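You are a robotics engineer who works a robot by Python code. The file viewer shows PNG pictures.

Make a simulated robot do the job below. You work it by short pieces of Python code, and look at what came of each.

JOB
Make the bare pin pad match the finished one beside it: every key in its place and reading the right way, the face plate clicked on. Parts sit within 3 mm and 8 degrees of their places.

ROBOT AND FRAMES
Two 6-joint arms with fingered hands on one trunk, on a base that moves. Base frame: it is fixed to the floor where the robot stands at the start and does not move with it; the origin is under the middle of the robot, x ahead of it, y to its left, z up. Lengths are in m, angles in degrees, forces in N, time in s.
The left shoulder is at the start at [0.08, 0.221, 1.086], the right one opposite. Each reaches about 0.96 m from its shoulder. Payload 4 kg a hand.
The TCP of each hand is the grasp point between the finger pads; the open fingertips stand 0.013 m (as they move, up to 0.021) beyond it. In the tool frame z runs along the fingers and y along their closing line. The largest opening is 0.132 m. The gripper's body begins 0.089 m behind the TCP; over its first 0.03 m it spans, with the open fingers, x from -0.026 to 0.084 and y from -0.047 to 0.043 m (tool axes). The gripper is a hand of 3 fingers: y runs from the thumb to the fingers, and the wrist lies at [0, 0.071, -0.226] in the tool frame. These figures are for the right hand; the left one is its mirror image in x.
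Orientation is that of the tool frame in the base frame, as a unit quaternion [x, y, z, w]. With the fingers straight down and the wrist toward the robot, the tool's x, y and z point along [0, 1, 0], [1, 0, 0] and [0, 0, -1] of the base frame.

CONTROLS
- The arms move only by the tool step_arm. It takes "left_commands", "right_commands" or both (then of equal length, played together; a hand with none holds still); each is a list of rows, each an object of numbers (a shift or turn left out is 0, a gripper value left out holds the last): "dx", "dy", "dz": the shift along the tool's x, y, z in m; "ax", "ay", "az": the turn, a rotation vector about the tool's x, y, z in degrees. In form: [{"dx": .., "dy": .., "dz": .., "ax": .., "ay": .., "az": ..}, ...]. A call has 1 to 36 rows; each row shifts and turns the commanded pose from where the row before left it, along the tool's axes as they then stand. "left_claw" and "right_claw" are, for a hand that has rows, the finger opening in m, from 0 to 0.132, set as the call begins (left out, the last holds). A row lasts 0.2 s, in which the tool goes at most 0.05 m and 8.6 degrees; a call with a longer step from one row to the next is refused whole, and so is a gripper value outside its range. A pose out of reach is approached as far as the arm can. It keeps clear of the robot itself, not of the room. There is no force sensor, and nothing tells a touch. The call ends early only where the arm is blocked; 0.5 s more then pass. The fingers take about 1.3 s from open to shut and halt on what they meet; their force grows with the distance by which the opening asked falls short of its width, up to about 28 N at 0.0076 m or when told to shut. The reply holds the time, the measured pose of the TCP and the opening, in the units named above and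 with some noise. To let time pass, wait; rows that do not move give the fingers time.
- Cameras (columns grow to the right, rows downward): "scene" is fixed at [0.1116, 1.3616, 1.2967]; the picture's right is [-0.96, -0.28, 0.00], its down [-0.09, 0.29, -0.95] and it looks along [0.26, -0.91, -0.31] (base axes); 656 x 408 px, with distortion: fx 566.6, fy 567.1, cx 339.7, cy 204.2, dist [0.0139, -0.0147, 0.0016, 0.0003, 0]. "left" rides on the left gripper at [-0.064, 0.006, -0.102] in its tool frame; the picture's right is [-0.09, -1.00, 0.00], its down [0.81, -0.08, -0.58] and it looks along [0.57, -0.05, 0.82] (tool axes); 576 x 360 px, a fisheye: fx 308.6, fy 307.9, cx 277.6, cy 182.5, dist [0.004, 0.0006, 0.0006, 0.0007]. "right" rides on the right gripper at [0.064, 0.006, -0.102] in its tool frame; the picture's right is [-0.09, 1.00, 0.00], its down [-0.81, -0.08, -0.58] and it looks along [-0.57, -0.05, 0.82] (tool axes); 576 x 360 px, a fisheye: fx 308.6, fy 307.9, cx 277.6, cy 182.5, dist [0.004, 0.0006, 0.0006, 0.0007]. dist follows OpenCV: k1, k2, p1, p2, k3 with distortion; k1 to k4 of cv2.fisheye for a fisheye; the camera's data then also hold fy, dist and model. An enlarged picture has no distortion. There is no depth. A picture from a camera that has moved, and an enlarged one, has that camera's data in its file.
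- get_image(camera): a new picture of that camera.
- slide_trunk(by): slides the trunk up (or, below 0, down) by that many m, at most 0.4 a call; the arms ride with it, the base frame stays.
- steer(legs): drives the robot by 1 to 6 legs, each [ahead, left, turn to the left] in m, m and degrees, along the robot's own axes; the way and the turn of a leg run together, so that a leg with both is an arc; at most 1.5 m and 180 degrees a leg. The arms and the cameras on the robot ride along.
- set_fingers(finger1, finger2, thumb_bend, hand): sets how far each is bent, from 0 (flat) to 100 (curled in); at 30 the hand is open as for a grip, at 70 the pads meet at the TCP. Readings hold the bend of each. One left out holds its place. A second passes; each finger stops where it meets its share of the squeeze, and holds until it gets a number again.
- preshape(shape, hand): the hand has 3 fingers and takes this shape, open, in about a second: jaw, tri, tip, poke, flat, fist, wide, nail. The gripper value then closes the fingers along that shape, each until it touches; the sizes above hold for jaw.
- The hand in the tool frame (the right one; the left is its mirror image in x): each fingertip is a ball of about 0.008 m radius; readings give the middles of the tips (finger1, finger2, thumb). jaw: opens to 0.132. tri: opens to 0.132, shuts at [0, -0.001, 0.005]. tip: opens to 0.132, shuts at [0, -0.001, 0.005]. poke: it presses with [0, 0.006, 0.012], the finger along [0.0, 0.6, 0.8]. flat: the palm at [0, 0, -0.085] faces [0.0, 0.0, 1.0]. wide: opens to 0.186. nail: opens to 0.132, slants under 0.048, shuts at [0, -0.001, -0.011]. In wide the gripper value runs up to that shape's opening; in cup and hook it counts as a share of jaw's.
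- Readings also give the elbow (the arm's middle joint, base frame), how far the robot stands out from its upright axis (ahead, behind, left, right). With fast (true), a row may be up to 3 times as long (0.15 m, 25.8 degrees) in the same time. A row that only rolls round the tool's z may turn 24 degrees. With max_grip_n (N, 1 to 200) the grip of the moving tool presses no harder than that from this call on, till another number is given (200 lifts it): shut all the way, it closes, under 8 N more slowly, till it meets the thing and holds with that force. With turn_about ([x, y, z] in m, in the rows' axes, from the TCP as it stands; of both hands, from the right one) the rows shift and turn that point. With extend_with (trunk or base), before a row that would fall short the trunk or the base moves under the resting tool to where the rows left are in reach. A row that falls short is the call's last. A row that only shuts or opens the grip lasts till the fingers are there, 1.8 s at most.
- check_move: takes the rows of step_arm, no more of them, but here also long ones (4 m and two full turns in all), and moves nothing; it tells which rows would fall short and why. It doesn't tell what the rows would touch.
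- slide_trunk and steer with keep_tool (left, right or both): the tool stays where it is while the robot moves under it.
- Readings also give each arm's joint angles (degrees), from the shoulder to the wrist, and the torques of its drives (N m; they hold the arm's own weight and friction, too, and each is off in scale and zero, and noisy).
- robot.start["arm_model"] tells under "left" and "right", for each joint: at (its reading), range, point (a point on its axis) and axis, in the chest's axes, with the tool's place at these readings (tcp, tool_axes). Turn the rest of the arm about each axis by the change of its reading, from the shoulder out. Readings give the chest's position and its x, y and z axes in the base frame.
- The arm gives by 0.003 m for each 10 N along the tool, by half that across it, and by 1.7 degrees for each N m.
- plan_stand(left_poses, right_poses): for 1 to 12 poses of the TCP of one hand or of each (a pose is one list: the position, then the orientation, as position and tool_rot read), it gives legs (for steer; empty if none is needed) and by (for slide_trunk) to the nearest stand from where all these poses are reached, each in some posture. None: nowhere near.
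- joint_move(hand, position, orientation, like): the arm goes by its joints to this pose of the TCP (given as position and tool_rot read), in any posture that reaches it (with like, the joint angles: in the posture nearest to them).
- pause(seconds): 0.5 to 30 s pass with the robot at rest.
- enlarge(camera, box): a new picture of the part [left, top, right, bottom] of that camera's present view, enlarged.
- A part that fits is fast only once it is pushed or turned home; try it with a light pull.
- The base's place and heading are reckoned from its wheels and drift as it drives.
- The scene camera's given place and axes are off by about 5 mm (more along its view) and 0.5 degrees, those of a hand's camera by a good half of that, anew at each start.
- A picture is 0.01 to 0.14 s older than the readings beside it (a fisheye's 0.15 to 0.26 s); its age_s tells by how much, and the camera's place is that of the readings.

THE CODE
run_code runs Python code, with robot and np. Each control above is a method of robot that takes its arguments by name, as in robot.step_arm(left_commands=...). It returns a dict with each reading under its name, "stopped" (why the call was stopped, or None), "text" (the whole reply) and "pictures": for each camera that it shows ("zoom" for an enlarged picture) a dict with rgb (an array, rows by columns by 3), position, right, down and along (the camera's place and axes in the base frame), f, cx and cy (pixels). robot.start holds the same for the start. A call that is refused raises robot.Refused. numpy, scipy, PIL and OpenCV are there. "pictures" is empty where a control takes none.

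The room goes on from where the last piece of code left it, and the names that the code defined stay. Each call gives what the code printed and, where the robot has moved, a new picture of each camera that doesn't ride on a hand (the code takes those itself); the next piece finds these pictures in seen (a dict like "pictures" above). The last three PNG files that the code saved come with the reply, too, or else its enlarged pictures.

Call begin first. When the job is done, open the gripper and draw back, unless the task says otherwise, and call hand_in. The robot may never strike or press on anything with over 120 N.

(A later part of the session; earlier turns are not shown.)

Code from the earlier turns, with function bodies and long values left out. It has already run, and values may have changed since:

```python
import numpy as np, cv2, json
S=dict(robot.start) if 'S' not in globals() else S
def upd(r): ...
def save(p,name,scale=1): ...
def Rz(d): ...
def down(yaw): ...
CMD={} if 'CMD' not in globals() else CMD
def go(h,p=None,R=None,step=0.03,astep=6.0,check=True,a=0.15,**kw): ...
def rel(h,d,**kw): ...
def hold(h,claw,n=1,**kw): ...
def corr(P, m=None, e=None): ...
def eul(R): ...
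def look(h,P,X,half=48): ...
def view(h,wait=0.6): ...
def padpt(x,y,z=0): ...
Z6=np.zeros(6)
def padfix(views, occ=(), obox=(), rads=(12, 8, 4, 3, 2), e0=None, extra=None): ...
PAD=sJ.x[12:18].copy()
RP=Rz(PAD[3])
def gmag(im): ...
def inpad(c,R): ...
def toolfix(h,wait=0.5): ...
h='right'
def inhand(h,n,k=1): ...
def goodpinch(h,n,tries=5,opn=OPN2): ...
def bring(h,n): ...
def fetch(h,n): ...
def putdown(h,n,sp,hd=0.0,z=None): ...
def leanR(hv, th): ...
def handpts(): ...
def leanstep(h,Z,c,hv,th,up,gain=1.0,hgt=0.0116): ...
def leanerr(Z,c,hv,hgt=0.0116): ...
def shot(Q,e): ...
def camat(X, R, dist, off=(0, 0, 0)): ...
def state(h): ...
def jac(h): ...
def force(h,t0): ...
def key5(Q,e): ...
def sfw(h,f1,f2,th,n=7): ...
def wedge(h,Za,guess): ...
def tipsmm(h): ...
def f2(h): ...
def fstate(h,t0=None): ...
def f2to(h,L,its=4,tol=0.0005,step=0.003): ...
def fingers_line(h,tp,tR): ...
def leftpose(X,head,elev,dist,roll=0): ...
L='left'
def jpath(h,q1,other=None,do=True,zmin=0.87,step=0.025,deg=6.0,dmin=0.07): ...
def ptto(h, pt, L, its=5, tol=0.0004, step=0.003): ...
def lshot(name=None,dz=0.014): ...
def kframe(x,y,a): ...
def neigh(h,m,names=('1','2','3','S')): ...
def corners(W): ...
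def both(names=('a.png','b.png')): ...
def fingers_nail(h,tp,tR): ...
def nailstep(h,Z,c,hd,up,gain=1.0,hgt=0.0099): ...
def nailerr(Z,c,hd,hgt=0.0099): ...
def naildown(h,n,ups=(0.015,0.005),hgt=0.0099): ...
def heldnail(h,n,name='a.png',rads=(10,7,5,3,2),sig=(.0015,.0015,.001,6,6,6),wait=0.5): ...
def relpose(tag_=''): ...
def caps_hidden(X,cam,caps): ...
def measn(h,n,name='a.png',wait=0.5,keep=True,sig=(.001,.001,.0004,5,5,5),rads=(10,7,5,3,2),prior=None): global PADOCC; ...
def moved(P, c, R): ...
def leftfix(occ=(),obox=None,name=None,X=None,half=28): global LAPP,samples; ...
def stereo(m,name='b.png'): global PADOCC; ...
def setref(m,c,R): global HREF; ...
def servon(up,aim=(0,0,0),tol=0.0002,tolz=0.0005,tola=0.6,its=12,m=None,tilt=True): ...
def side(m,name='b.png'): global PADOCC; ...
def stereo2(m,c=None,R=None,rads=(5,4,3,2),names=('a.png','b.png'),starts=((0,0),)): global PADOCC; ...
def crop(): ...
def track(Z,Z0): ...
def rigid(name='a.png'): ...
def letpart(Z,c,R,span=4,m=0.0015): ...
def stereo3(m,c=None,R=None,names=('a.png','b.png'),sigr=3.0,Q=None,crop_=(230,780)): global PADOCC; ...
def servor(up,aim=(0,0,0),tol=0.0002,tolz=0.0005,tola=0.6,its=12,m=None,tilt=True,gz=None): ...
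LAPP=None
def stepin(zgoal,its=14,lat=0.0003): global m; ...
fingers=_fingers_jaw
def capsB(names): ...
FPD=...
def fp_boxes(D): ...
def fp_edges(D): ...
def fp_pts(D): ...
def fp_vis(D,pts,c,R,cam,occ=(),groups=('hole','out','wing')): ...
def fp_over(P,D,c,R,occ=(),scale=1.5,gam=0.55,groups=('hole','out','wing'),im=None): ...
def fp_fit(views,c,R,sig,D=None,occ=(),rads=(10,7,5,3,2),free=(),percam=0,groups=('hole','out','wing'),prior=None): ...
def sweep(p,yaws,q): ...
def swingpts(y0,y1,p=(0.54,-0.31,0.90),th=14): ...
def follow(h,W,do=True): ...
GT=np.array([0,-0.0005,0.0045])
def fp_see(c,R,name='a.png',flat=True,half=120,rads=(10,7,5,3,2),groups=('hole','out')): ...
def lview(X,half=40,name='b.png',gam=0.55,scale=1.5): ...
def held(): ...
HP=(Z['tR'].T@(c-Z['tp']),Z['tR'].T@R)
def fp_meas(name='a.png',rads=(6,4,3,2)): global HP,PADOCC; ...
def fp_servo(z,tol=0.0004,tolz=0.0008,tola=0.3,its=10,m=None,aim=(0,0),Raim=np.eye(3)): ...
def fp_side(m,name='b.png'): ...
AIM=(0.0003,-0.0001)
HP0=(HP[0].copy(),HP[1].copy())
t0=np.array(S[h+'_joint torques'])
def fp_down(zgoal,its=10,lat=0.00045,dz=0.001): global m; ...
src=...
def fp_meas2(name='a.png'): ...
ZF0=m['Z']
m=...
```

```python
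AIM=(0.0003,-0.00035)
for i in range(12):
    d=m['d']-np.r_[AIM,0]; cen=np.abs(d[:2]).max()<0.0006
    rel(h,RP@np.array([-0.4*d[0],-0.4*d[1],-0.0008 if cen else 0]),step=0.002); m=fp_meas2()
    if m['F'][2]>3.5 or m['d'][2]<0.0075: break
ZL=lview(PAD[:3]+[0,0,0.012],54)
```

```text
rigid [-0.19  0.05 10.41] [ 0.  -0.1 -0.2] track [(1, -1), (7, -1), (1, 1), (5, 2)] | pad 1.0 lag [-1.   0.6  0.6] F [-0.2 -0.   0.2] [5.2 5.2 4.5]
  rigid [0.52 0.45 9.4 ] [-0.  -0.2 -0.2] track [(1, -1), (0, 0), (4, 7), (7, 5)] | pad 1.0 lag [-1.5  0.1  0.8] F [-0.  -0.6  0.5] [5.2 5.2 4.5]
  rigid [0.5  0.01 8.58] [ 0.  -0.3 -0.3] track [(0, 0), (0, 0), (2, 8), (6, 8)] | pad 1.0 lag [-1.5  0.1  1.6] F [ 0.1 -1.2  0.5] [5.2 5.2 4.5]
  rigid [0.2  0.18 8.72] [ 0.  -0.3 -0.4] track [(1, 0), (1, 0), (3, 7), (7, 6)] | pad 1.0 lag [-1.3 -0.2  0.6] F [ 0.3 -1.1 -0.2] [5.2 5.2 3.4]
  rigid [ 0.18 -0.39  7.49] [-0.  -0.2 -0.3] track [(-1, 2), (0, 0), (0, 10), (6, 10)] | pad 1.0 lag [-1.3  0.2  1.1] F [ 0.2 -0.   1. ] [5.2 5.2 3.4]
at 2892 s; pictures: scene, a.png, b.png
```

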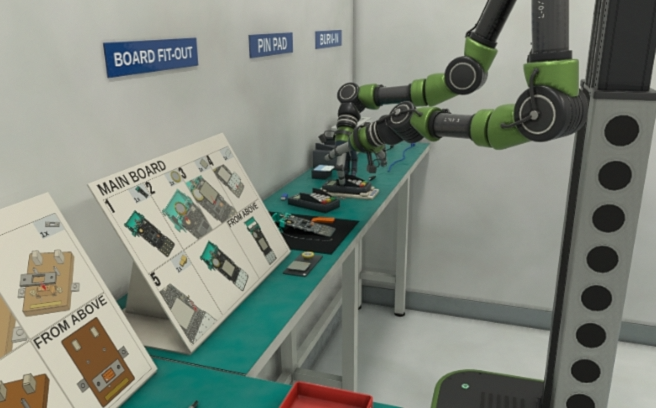

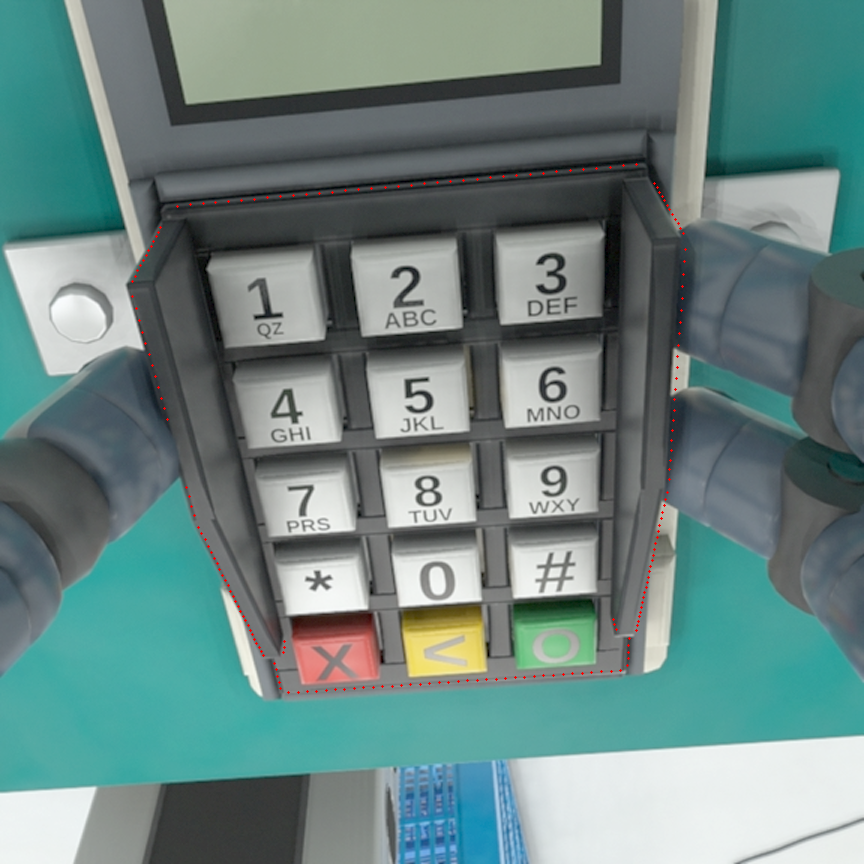

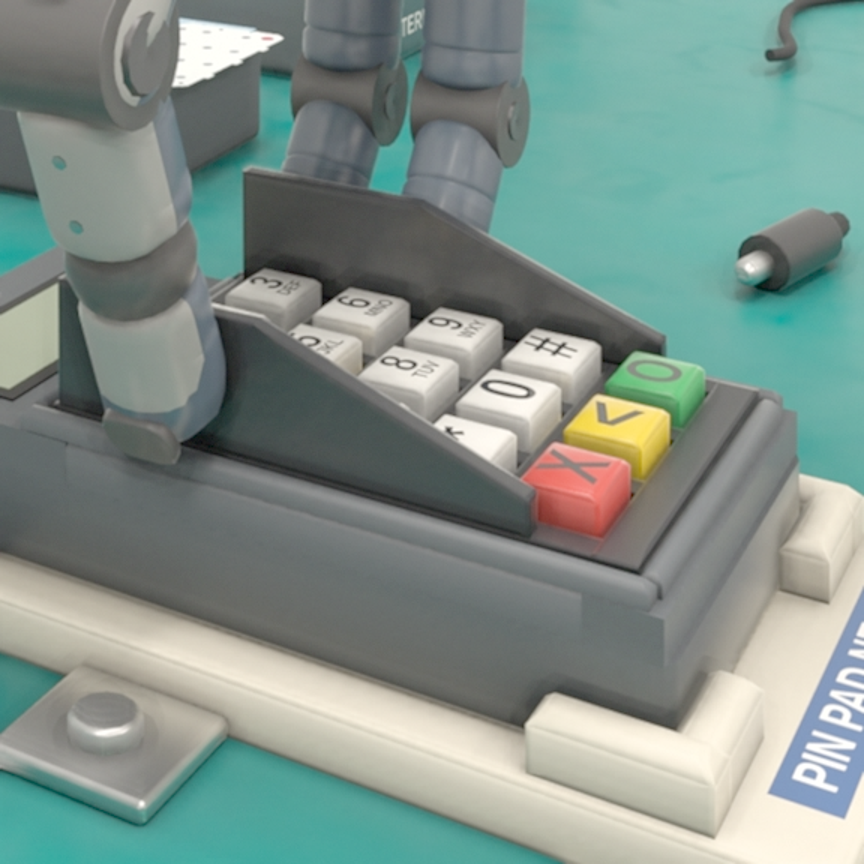

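```python
def lsmall():
    PL=view(L,0.5); return look(L,PL,PAD[:3]+[0,0,0.012],54)
ims=[]
for i in range(10):
    rel(h,[0,0,-0.0007],step=0.002); m=fp_meas2()
    if m['F'][2]>14 or m['d'][2]<0.0035: break
ZL=lview(PAD[:3]+[0,0,0.012],54)
```

```text
rigid [ 0.18 -0.81  7.61] [ 0.  -0.2 -0.3] track [(0, 0), (6, 0), (-1, 11), (4, 10)] | pad 1.0 lag [-1.3  0.6  0.3] F [-0.8  0.1  1.2] [5.2 5.2 4.1]
  rigid [ 0.95 -0.79  7.74] [-0.1 -0.2 -0.2] track [(0, 0), (5, 7), (-1, 12), (4, 11)] | pad 1.0 lag [-2.1  0.6 -0.6] F [-0.3  0.4  0.1] [5.2 5.2 4.1]
  rigid [ 0.17 -0.9   7.06] [ 0.  -0.3 -0.1] track [(0, 0), (5, 7), (-2, 12), (4, 11)] | pad 1.0 lag [-1.3  0.7 -0.6] F [0.1 0.8 2.4] [5.2 5.2 4.4]
  rigid [ 0.15 -0.79  7.01] [ 0.  -0.3 -0.2] track [(0, 0), (6, 7), (-1, 12), (5, 11)] | pad 1.0 lag [-1.2  0.6 -1.3] F [ 0.9 -0.3  3. ] [5.2 5.2 3.7]
  rigid [ 0.18 -0.4   6.64] [-0.  -0.3 -0.1] track [(2, 0), (9, 7), (-1, 12), (7, 12)] | pad 1.0 lag [-1.3  0.3 -1.6] F [ 1.5 -0.7  4.4] [5.  5.3 3.7]
  rigid [ 0.55 -0.25  6.65] [-0.  -0.3 -0. ] track [(0, 2), (2, -1), (0, 12), (7, 12)] | pad 1.0 lag [-1.6  0.1 -2.3] F [0.4 0.5 5.8] [5.2 5.2 3.7]
  rigid [ 0.58 -0.06  6.41] [-0.  -0.3 -0.1] track [(1, 2), (10, 8), (0, 12), (8, 12)] | pad 1.0 lag [-1.7 -0.1 -2.8] F [ 0.2 -0.8  7.2] [4.5 4.5 3.7]
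  rigid [ 0.67 -0.16  6.23] [ 0.  -0.3 -0.2] track [(1, 3), (3, -1), (0, 12), (8, 12)] | pad 1.0 lag [-1.8 -0.  -3.3] F [-0.8 -0.1  9.4] [4.5 4.5 3. ]
  rigid [0.71 0.12 5.91] [ 0.  -0.3 -0.2] track [(2, 4), (4, -1), (1, 12), (10, 12)] | pad 1.0 lag [-1.8 -0.3 -3.7] F [-1.3 -1.2 12.3] [4.5 4.5 3. ]
  rigid [ 0.65 -0.06  5.85] [ 0.  -0.4 -0.2] track [(1, 4), (3, -1), (0, 12), (9, 12)] | pad 1.0 lag [-1.7 -0.1 -4.3] F [-0.2  0.3 12. ] [4.5 4.5 3. ]
at 2902 s; pictures: scene, a.png, b.png
```

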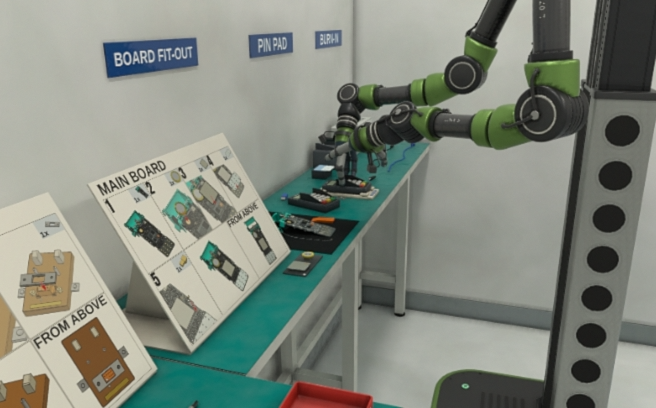

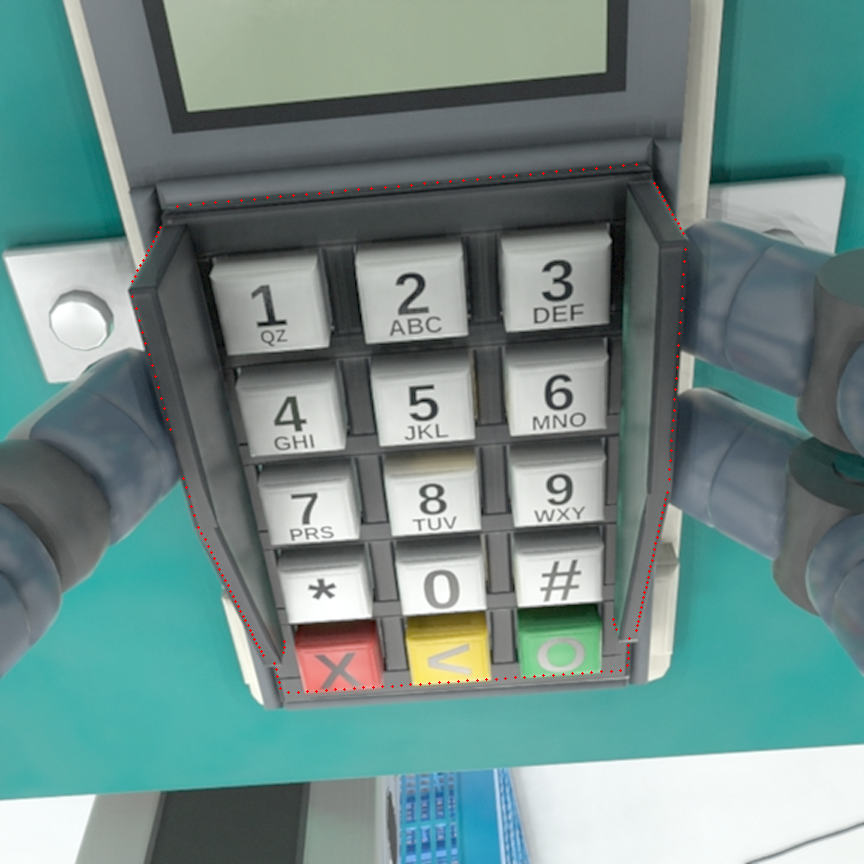

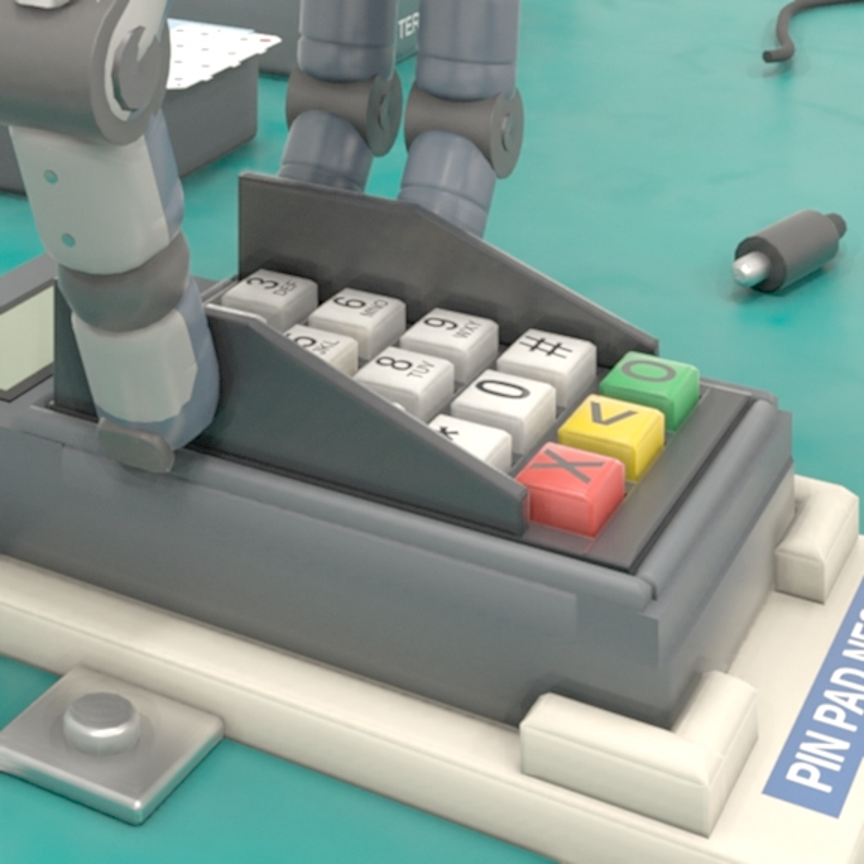

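```python
def lpic():
    ZL=lsmall(); return (255*(ZL['rgb'][::-1,::-1]/255.)**0.55)
rel(h,[0,0,0.003],step=0.001); m=fp_meas2(); rel(h,[0,0,0.0015],step=0.001); m=fp_meas2(); save(lpic(),'b.png',1.5)
for i in range(4):
    rel(h,[0,0,0.0007],step=0.001); m=fp_meas2()
    if m['F'][2]<-2.5 or m['d'][2]>0.0085: break
save(lpic(),'c.png',1.5)
```

```text
rigid [ 0.63 -0.21  6.12] [ 0.  -0.3 -0.2] track [(0, 4), (10, 10), (0, 12), (8, 12)] | pad 1.0 lag [-1.7  0.  -1.6] F [-0.5  0.2  7.5] [4.5 4.5 3. ]
  rigid [ 0.44 -0.36  6.53] [ 0.  -0.3 -0.2] track [(0, 2), (9, 8), (-1, 12), (7, 12)] | pad 1.0 lag [-1.5  0.2 -0.5] F [2.1 1.9 3.1] [4.6 4.6 3. ]
  rigid [ 0.44 -0.2   6.73] [ 0.  -0.2 -0.2] track [(1, 1), (9, 7), (0, 12), (7, 12)] | pad 1.0 lag [-1.5  0.   0. ] F [ 1.8 -1.1  1.3] [5.3 4.9 3. ]
  rigid [ 0.45 -0.18  6.75] [ 0.  -0.2 -0.2] track [(1, 1), (10, 6), (1, 12), (7, 12)] | pad 1.0 lag [-1.5 -0.   0.7] F [ 1.8 -0.9  0.8] [5.3 4.9 3. ]
  rigid [ 0.37 -0.29  6.88] [-0.  -0.2 -0.1] track [(0, 1), (9, 7), (0, 12), (7, 12)] | pad 1.0 lag [-1.5  0.2  1.3] F [2.7 1.1 0.1] [5.3 5.6 3. ]
  rigid [ 0.37 -0.24  6.76] [-0.  -0.1 -0.1] track [(1, 1), (6, 3), (1, 12), (6, 10)] | pad 1.0 lag [-1.5  0.1  2.1] F [ 0.8  0.8 -1.3] [5.3 4.9 3. ]
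at 2909 s; pictures: scene, b.png, a.png, c.png
```

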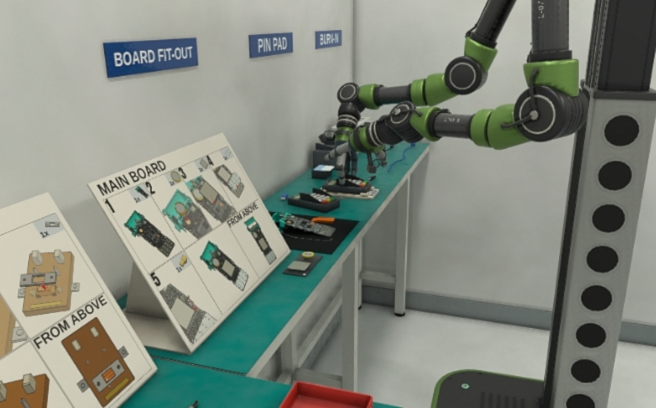

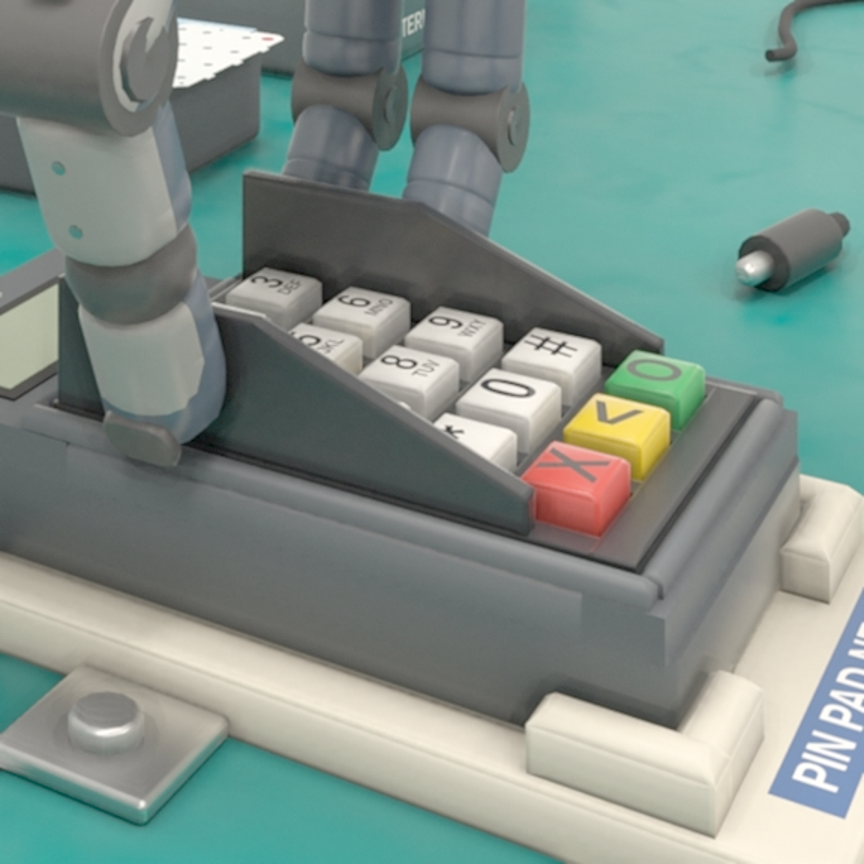

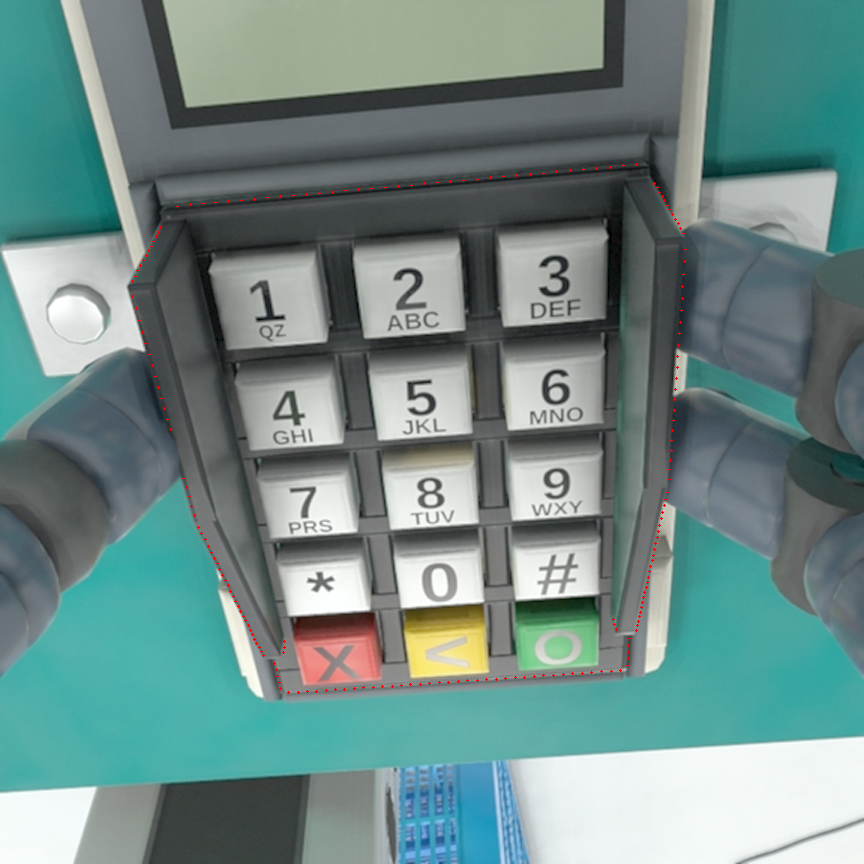

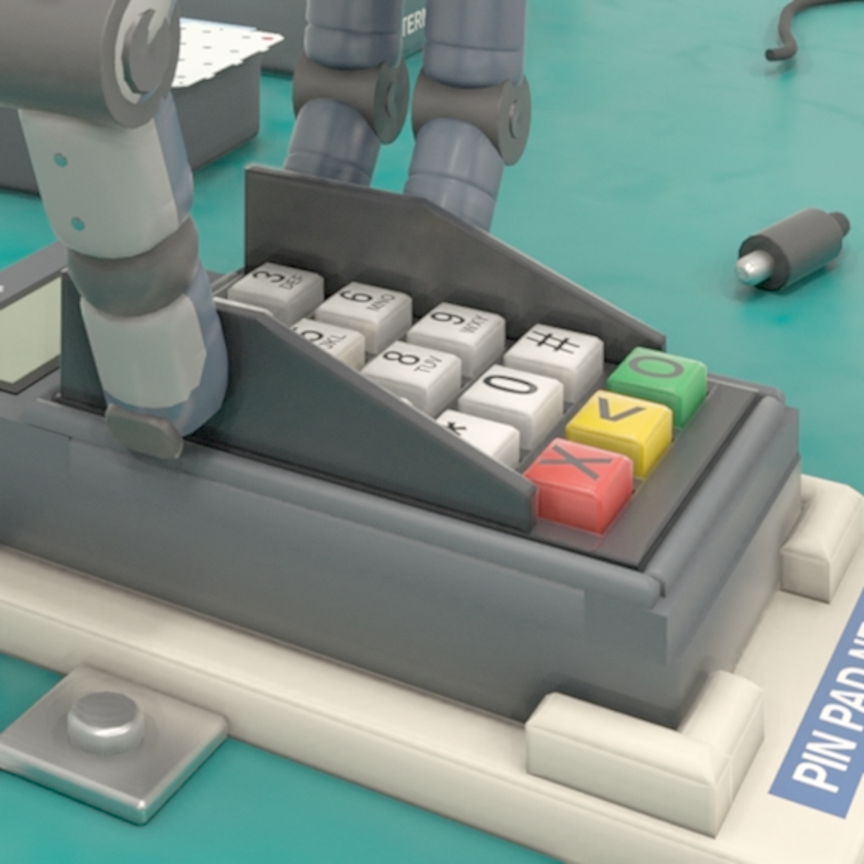

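```python
rel(h,[0,0,-0.003],step=0.001); m=fp_meas2()
rel(h,[0,0,-0.003],step=0.001); m=fp_meas2()
rel(h,[0,0,0.0032],step=0.001); m=fp_meas2(); save(lpic(),'b.png',1.5)
hold(h,0.074,max_grip_n=200); upd(robot.pause(seconds=0.7)); print(tipsmm(h))
rel(h,[0,0,0.03],step=0.005)
save(lpic(),'c.png',1.5)
P=view(h,0.5); Z=look(h,P,PAD[:3]+[0.005,0,0.012],110); save((255*(Z['rgb']/255.)**0.6),'a.png',1.5)
```

```text
rigid [ 0.54 -0.1   6.47] [-0.  -0.2 -0.1] track [(1, 2), (7, 4), (0, 12), (7, 12)] | pad 1.0 lag [-1.6 -0.  -0.6] F [ 0.4 -1.9  4.5] [5.3 4.9 3. ]
  rigid [ 0.61 -0.08  6.14] [ 0.  -0.3 -0.2] track [(1, 3), (3, -1), (0, 12), (8, 12)] | pad 1.0 lag [-1.7 -0.1 -3.3] F [-0.6 -1.8  6.9] [5.3 4.9 3. ]
  rigid [ 0.55 -0.14  6.52] [ 0.  -0.2 -0.2] track [(1, 2), (9, 7), (0, 12), (7, 12)] | pad 1.0 lag [-1.6 -0.  -0.5] F [ 0.2 -1.5  3.7] [5.3 4.9 3. ]
[[11.7, 44.8, 5.6], [-12.6, 45.5, 4.6], [-0.1, -45.6, 3.8]]
at 2919 s; pictures: scene, b.png, c.png, a.png
```

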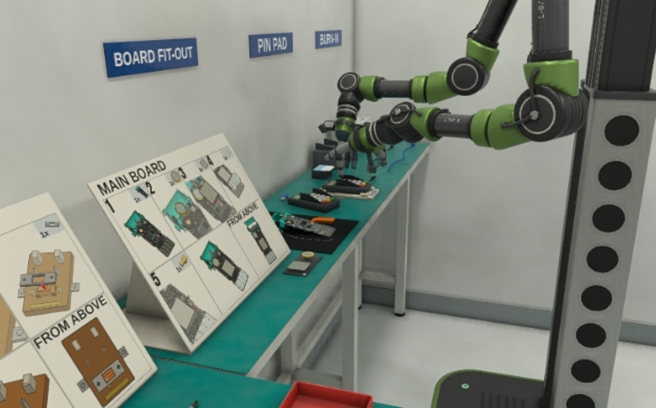

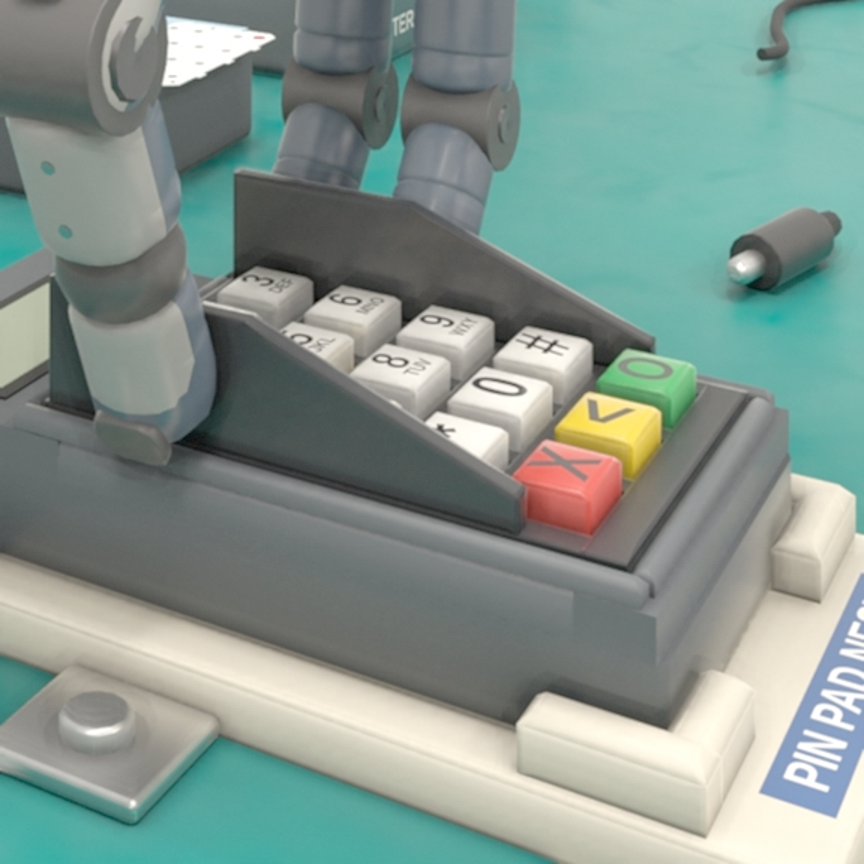

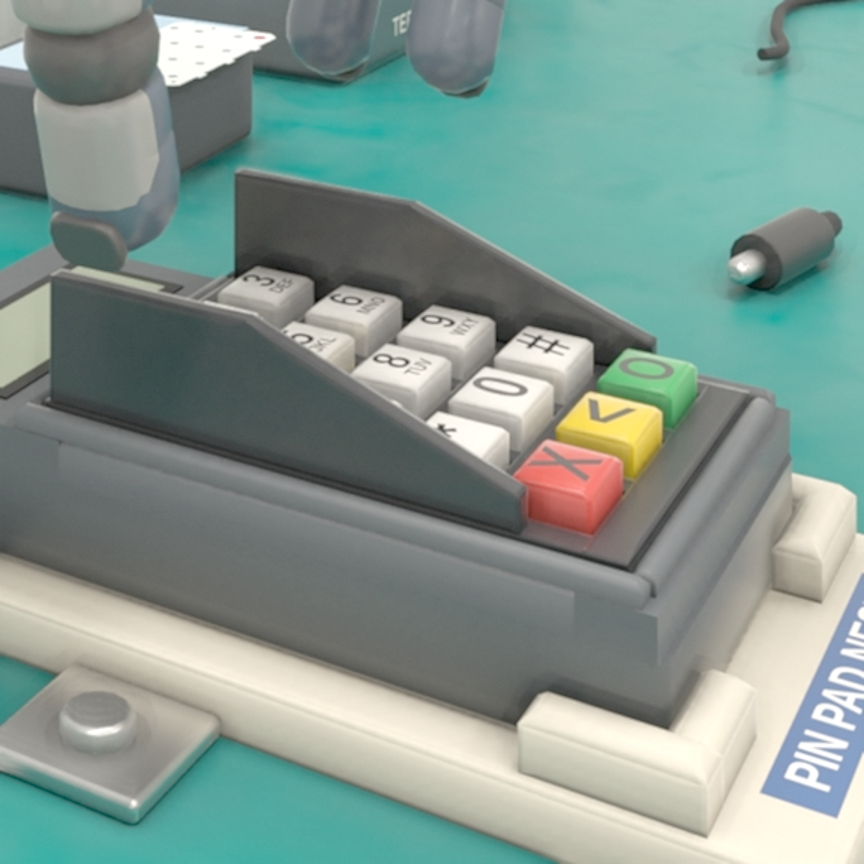

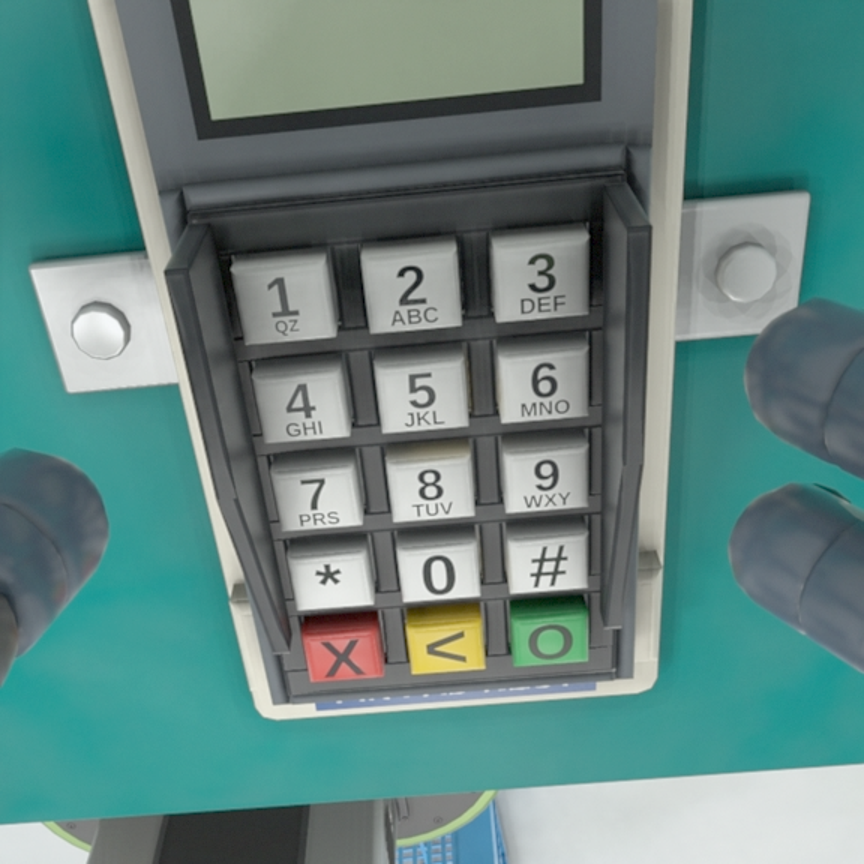

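```python
PL=view(L,0.5); save(PL['rgb'][::-1,::-1],'a.png',1.6)
FIN=np.array([0.584,-0.071,0.82]); Xf=FIN+Rz(-19.4)@np.array([-0.035,0,0.003])
ZF=look(L,PL,Xf,60); save((255*(ZF['rgb'][::-1,::-1]/255.)**0.55),'b.png',1.6)
ZM=look(L,PL,padpt(-0.030,0,0.008),36); save((255*(ZM['rgb'][::-1,::-1]/255.)**0.55),'c.png',1.6)
```

```text
at 2919 s; pictures: scene, a.png, b.png, c.png
```

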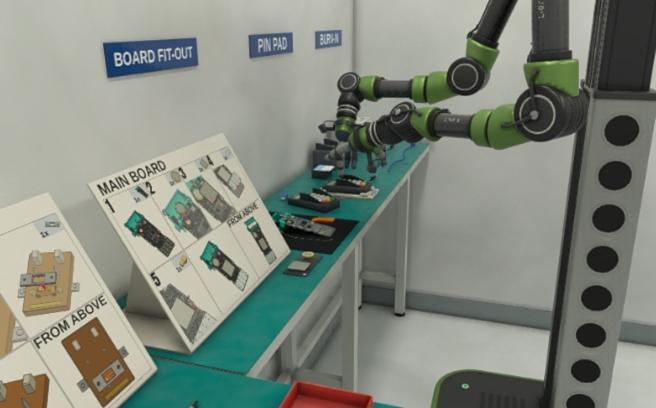

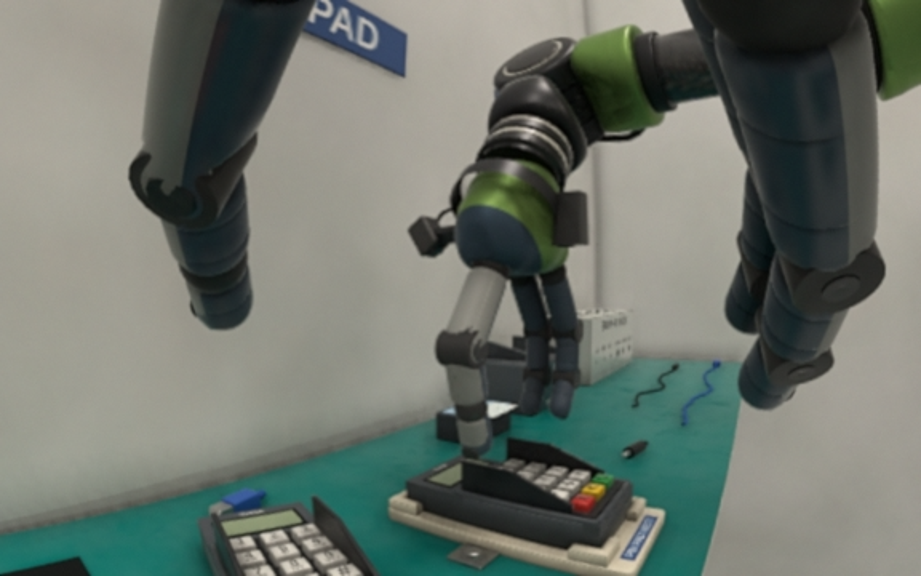

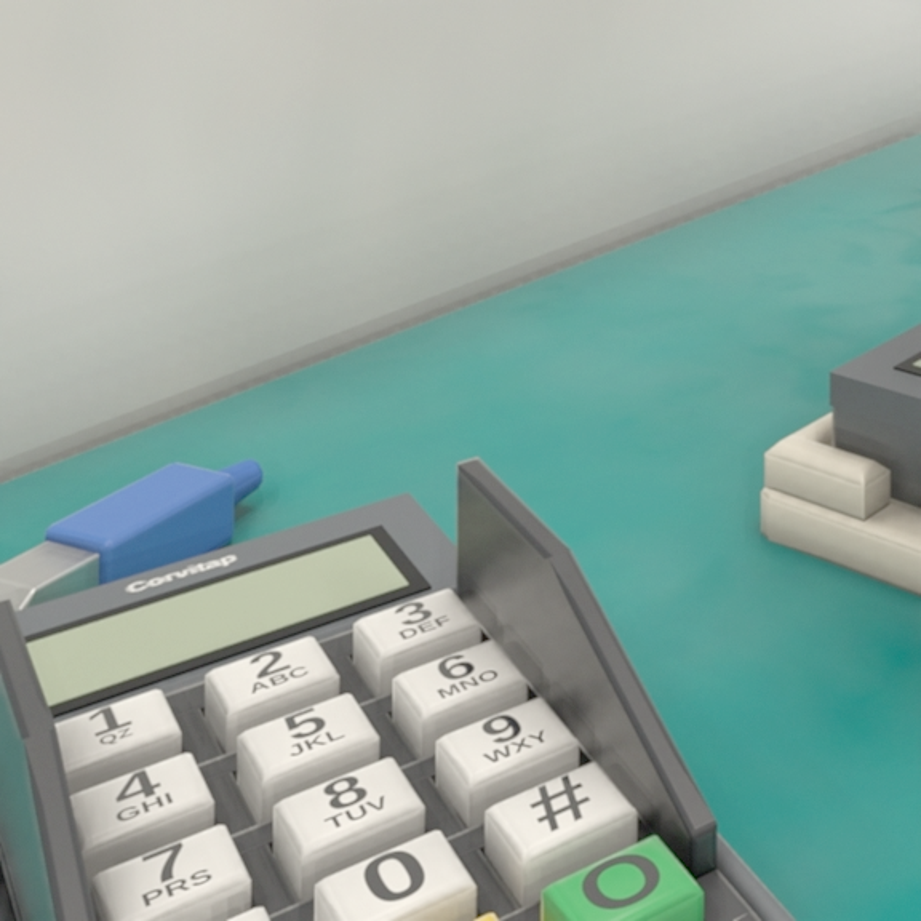

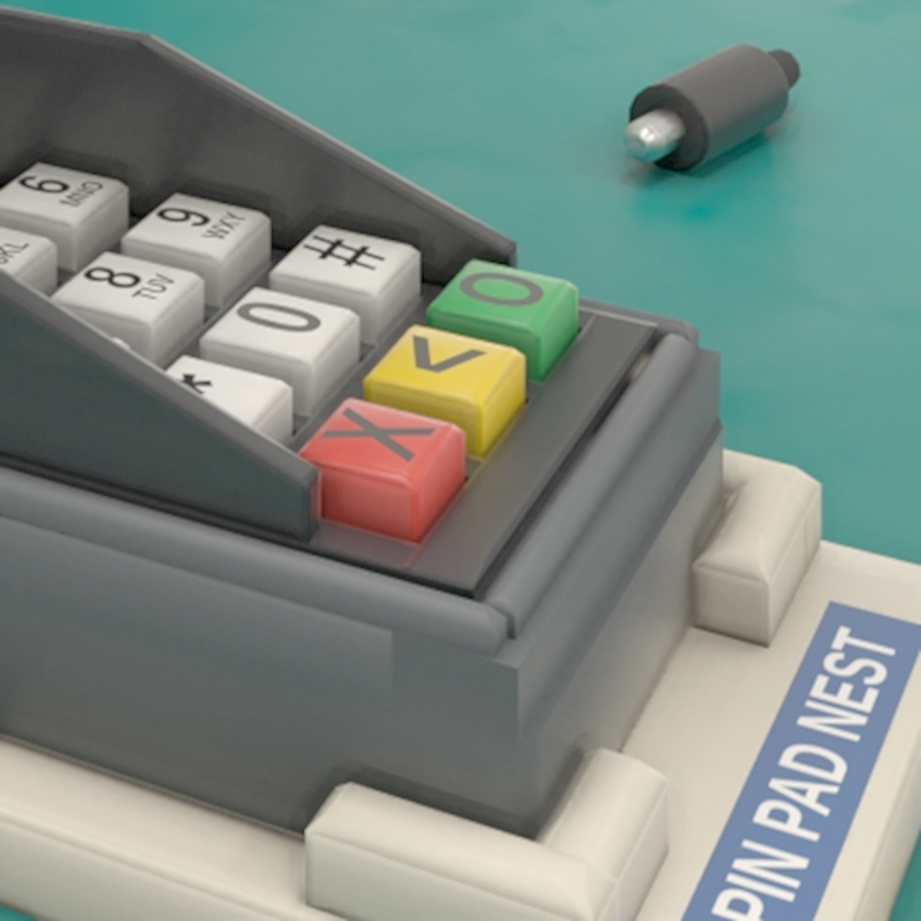

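```python
Rg2=RP@down(-90); Q,e,qp=toolfix(h); cur=RP.T@(Q['tp']+Q['tR']@GT-PAD[:3]); print(cur*1e3)
go(h,CMD[h][0]+RP@(np.array([0.000,-0.0003,0.034])-cur),Rg2,step=0.005)
Q,e=ptto(h,GT,(0.0,-0.0003,0.026),its=3,tol=0.0007)
Q,e=ptto(h,GT,(0.0,-0.0003,0.0183),its=4,tol=0.0006)
save(lpic(),'c.png',1.5)
P=view(h,0.5); Z=look(h,P,PAD[:3]+[0.0,0,0.012],130); save((255*(Z['rgb']/255.)**0.6),'a.png',1.5)
```

```text
[21.197   0.9048 50.7826]
  point at [ 0.21 -0.65 25.96] looks 2 lag z -0.4 1.0 186
  point at [ 0.29 -0.57 18.61] looks 4 lag z -0.9 1.0 69
at 2928 s; pictures: scene, c.png, a.png
```

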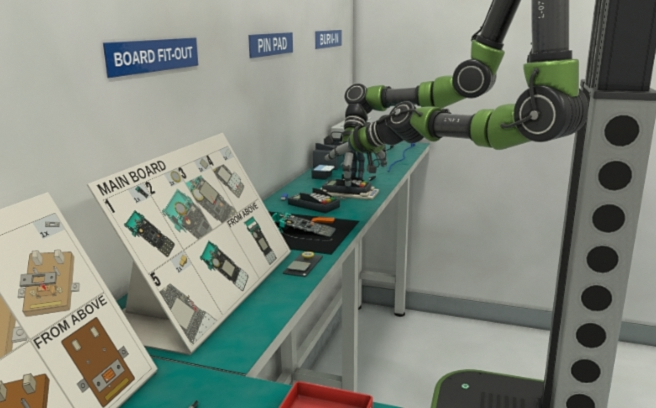

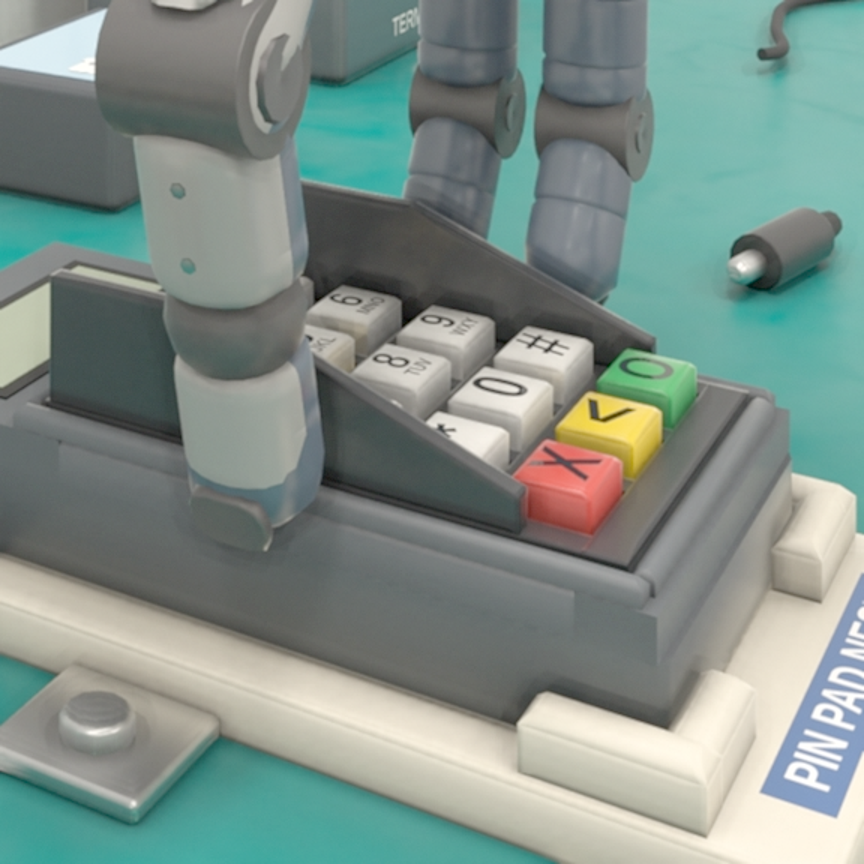

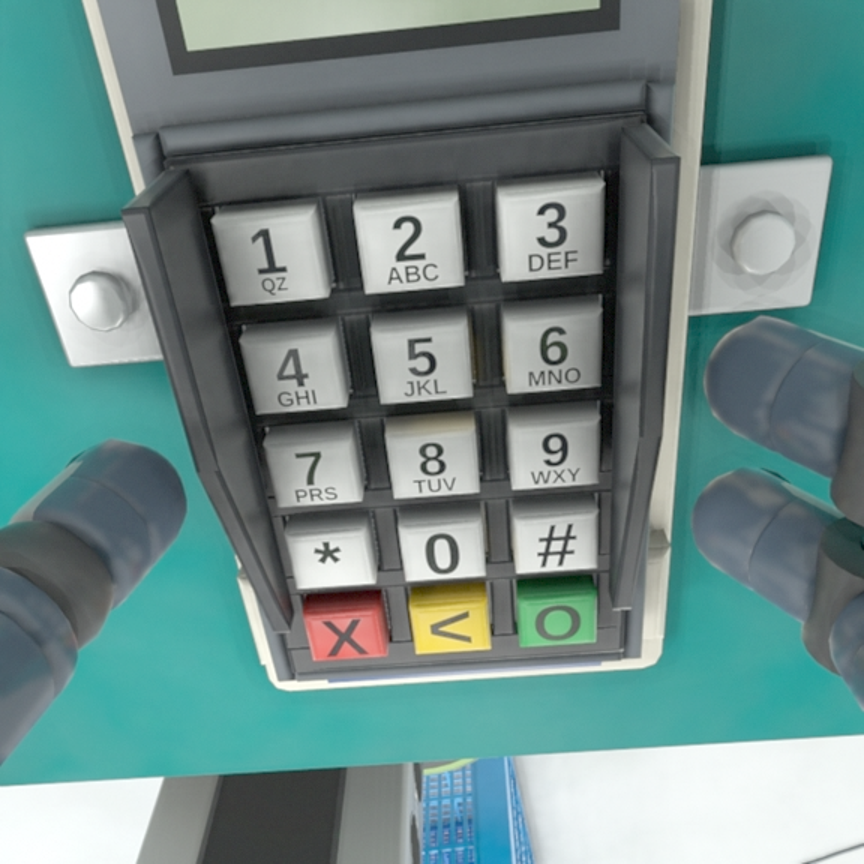

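```python
def dif(a,b):
    # shift of the plate's front end, of the front rim and of the nest in the side picture (px)
    out={}
    for nm,(u0,v0,u1,v1) in dict(wingtip=(415,215,445,240),plate=(352,318,362,358),key=(370,262,440,296),body=(420,385,460,430),nest=(340,455,400,505)).items():
        f=lambda im: gmag(im); A=f(a)[v0:v1,u0:u1]; B_=f(b)[v0-10:v1+10,u0-10:u1+10]; r=cv2.matchTemplate(B_,A,cv2.TM_CCOEFF_NORMED); _,mx,_,(x,y)=cv2.minMaxLoc(r); out[nm]=(x-10,y-10)
    return out
im0=lpic(); t0=np.array(S[h+'_joint torques'])
hold(h,0.0,max_grip_n=18); upd(robot.pause(seconds=1)); print(tipsmm(h),S['right_finger_gap'],force(h,t0).round(1))
for i in range(9):
    rel(h,[0,0,-0.0009],step=0.002); upd(robot.pause(seconds=0.5)); F=force(h,t0); im=lpic(); print(F.round(1),dif(im0,im),np.round(np.array(S[h+'_fingertips'])[:,2]*1e3,1))
    if F[2]>17: break
save(im,'b.png',1.5)
```

```text
[[12.3, 34.7, 5.0], [-12.0, 35.2, 5.5], [-0.8, -36.3, 4.2]] 0.0546 [ 0.   0.4 -1.2]
[ 0.4 -1.3  1.3] {'wingtip': (0, -1), 'plate': (0, -1), 'key': (1, -1), 'body': (1, -1), 'nest': (0, 0)} [5.  5.5 4.2]
[ 0.2 -0.3  4.3] {'wingtip': (0, 0), 'plate': (0, -1), 'key': (0, 0), 'body': (0, -1), 'nest': (0, 0)} [5.  5.5 4.2]
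[ 0.  -1.3  5.8] {'wingtip': (0, 0), 'plate': (0, 0), 'key': (0, 0), 'body': (0, 0), 'nest': (-1, 0)} [5.  5.5 4.2]
[-0.8 -0.3  6.5] {'wingtip': (0, 0), 'plate': (0, 0), 'key': (0, 0), 'body': (-1, -1), 'nest': (-1, 0)} [5.  5.5 4.2]
[-1.1  0.5  8.5] {'wingtip': (-1, 0), 'plate': (0, 0), 'key': (-1, 0), 'body': (-1, -1), 'nest': (-1, 0)} [5.  5.5 3.5]
[-1.4 -0.1 10.5] {'wingtip': (-2, 0), 'plate': (-1, 0), 'key': (-2, 0), 'body': (-3, -1), 'nest': (-1, 0)} [5.  5.5 3.5]
[-2.3 -0.2 13.4] {'wingtip': (-3, 6), 'plate': (-3, 6), 'key': (-3, 6), 'body': (-3, 5), 'nest': (-2, 7)} [5.  5.5 3.5]
[-2.6 -0.3 15. ] {'wingtip': (-4, 6), 'plate': (-4, 6), 'key': (-3, 6), 'body': (-4, 6), 'nest': (-3, 7)} [5.  5.5 3.5]
[-2.5 -2.5 17.2] {'wingtip': (1, 7), 'plate': (0, 7), 'key': (0, 7), 'body': (-1, 7), 'nest': (1, 8)} [5.  5.5 3.5]
at 2944 s; pictures: scene, b.png
```

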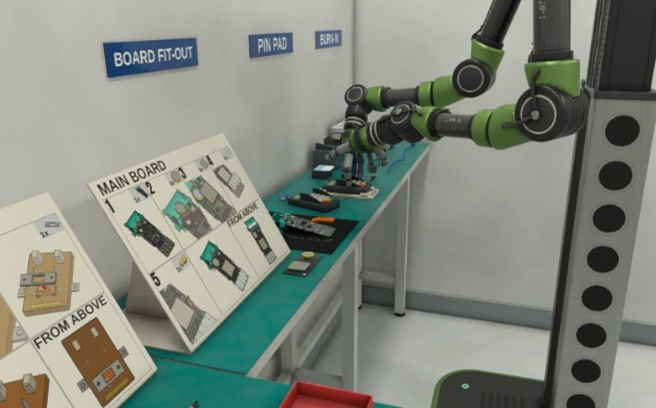

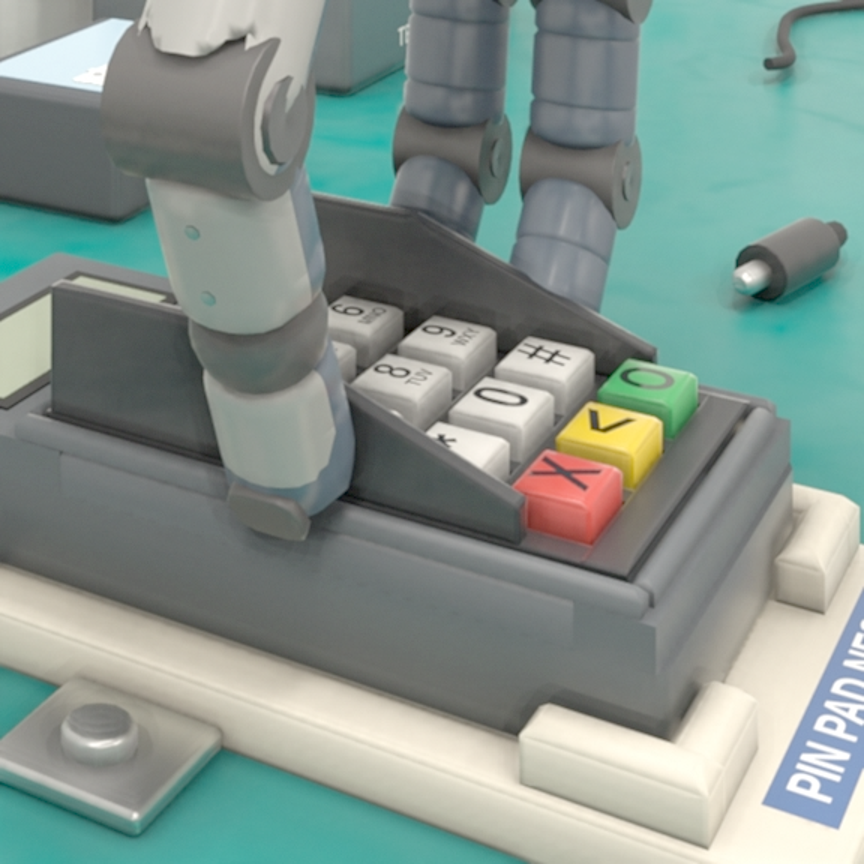

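```python
rel(h,[0,0,0.006],step=0.001); upd(robot.pause(seconds=0.5)); F=force(h,t0); im=lpic(); print(F.round(1),dif(im0,im))
for i in range(7):
    rel(h,[0,0,0.0007],step=0.001); upd(robot.pause(seconds=0.5)); F=force(h,t0); im=lpic(); D_=dif(im0,im); print(F.round(1),D_)
    if D_['wingtip'][1]-D_['nest'][1]<=-4 or F[2]<-4: break
save(im,'b.png',1.5)
```

```text
[ 2.5 -0.3  2.1] {'wingtip': (7, 6), 'plate': (7, 6), 'key': (7, 6), 'body': (7, 6), 'nest': (6, 7)}
[1.5 1.2 1.7] {'wingtip': (7, 6), 'plate': (7, 6), 'key': (7, 6), 'body': (7, 6), 'nest': (6, 7)}
[0.7 1.  0. ] {'wingtip': (7, 5), 'plate': (7, 5), 'key': (7, 5), 'body': (7, 5), 'nest': (6, 6)}
[ 0.4  1.6 -0.4] {'wingtip': (7, 5), 'plate': (8, 5), 'key': (7, 5), 'body': (7, 4), 'nest': (6, 6)}
[ 0.5  1.8 -2.3] {'wingtip': (7, 4), 'plate': (8, 2), 'key': (7, 3), 'body': (8, 1), 'nest': (6, 6)}
[ 0.8  2.2 -3.5] {'wingtip': (5, -1), 'plate': (6, -5), 'key': (5, -3), 'body': (5, -7), 'nest': (7, 7)}
at 2954 s; pictures: scene, b.png
```

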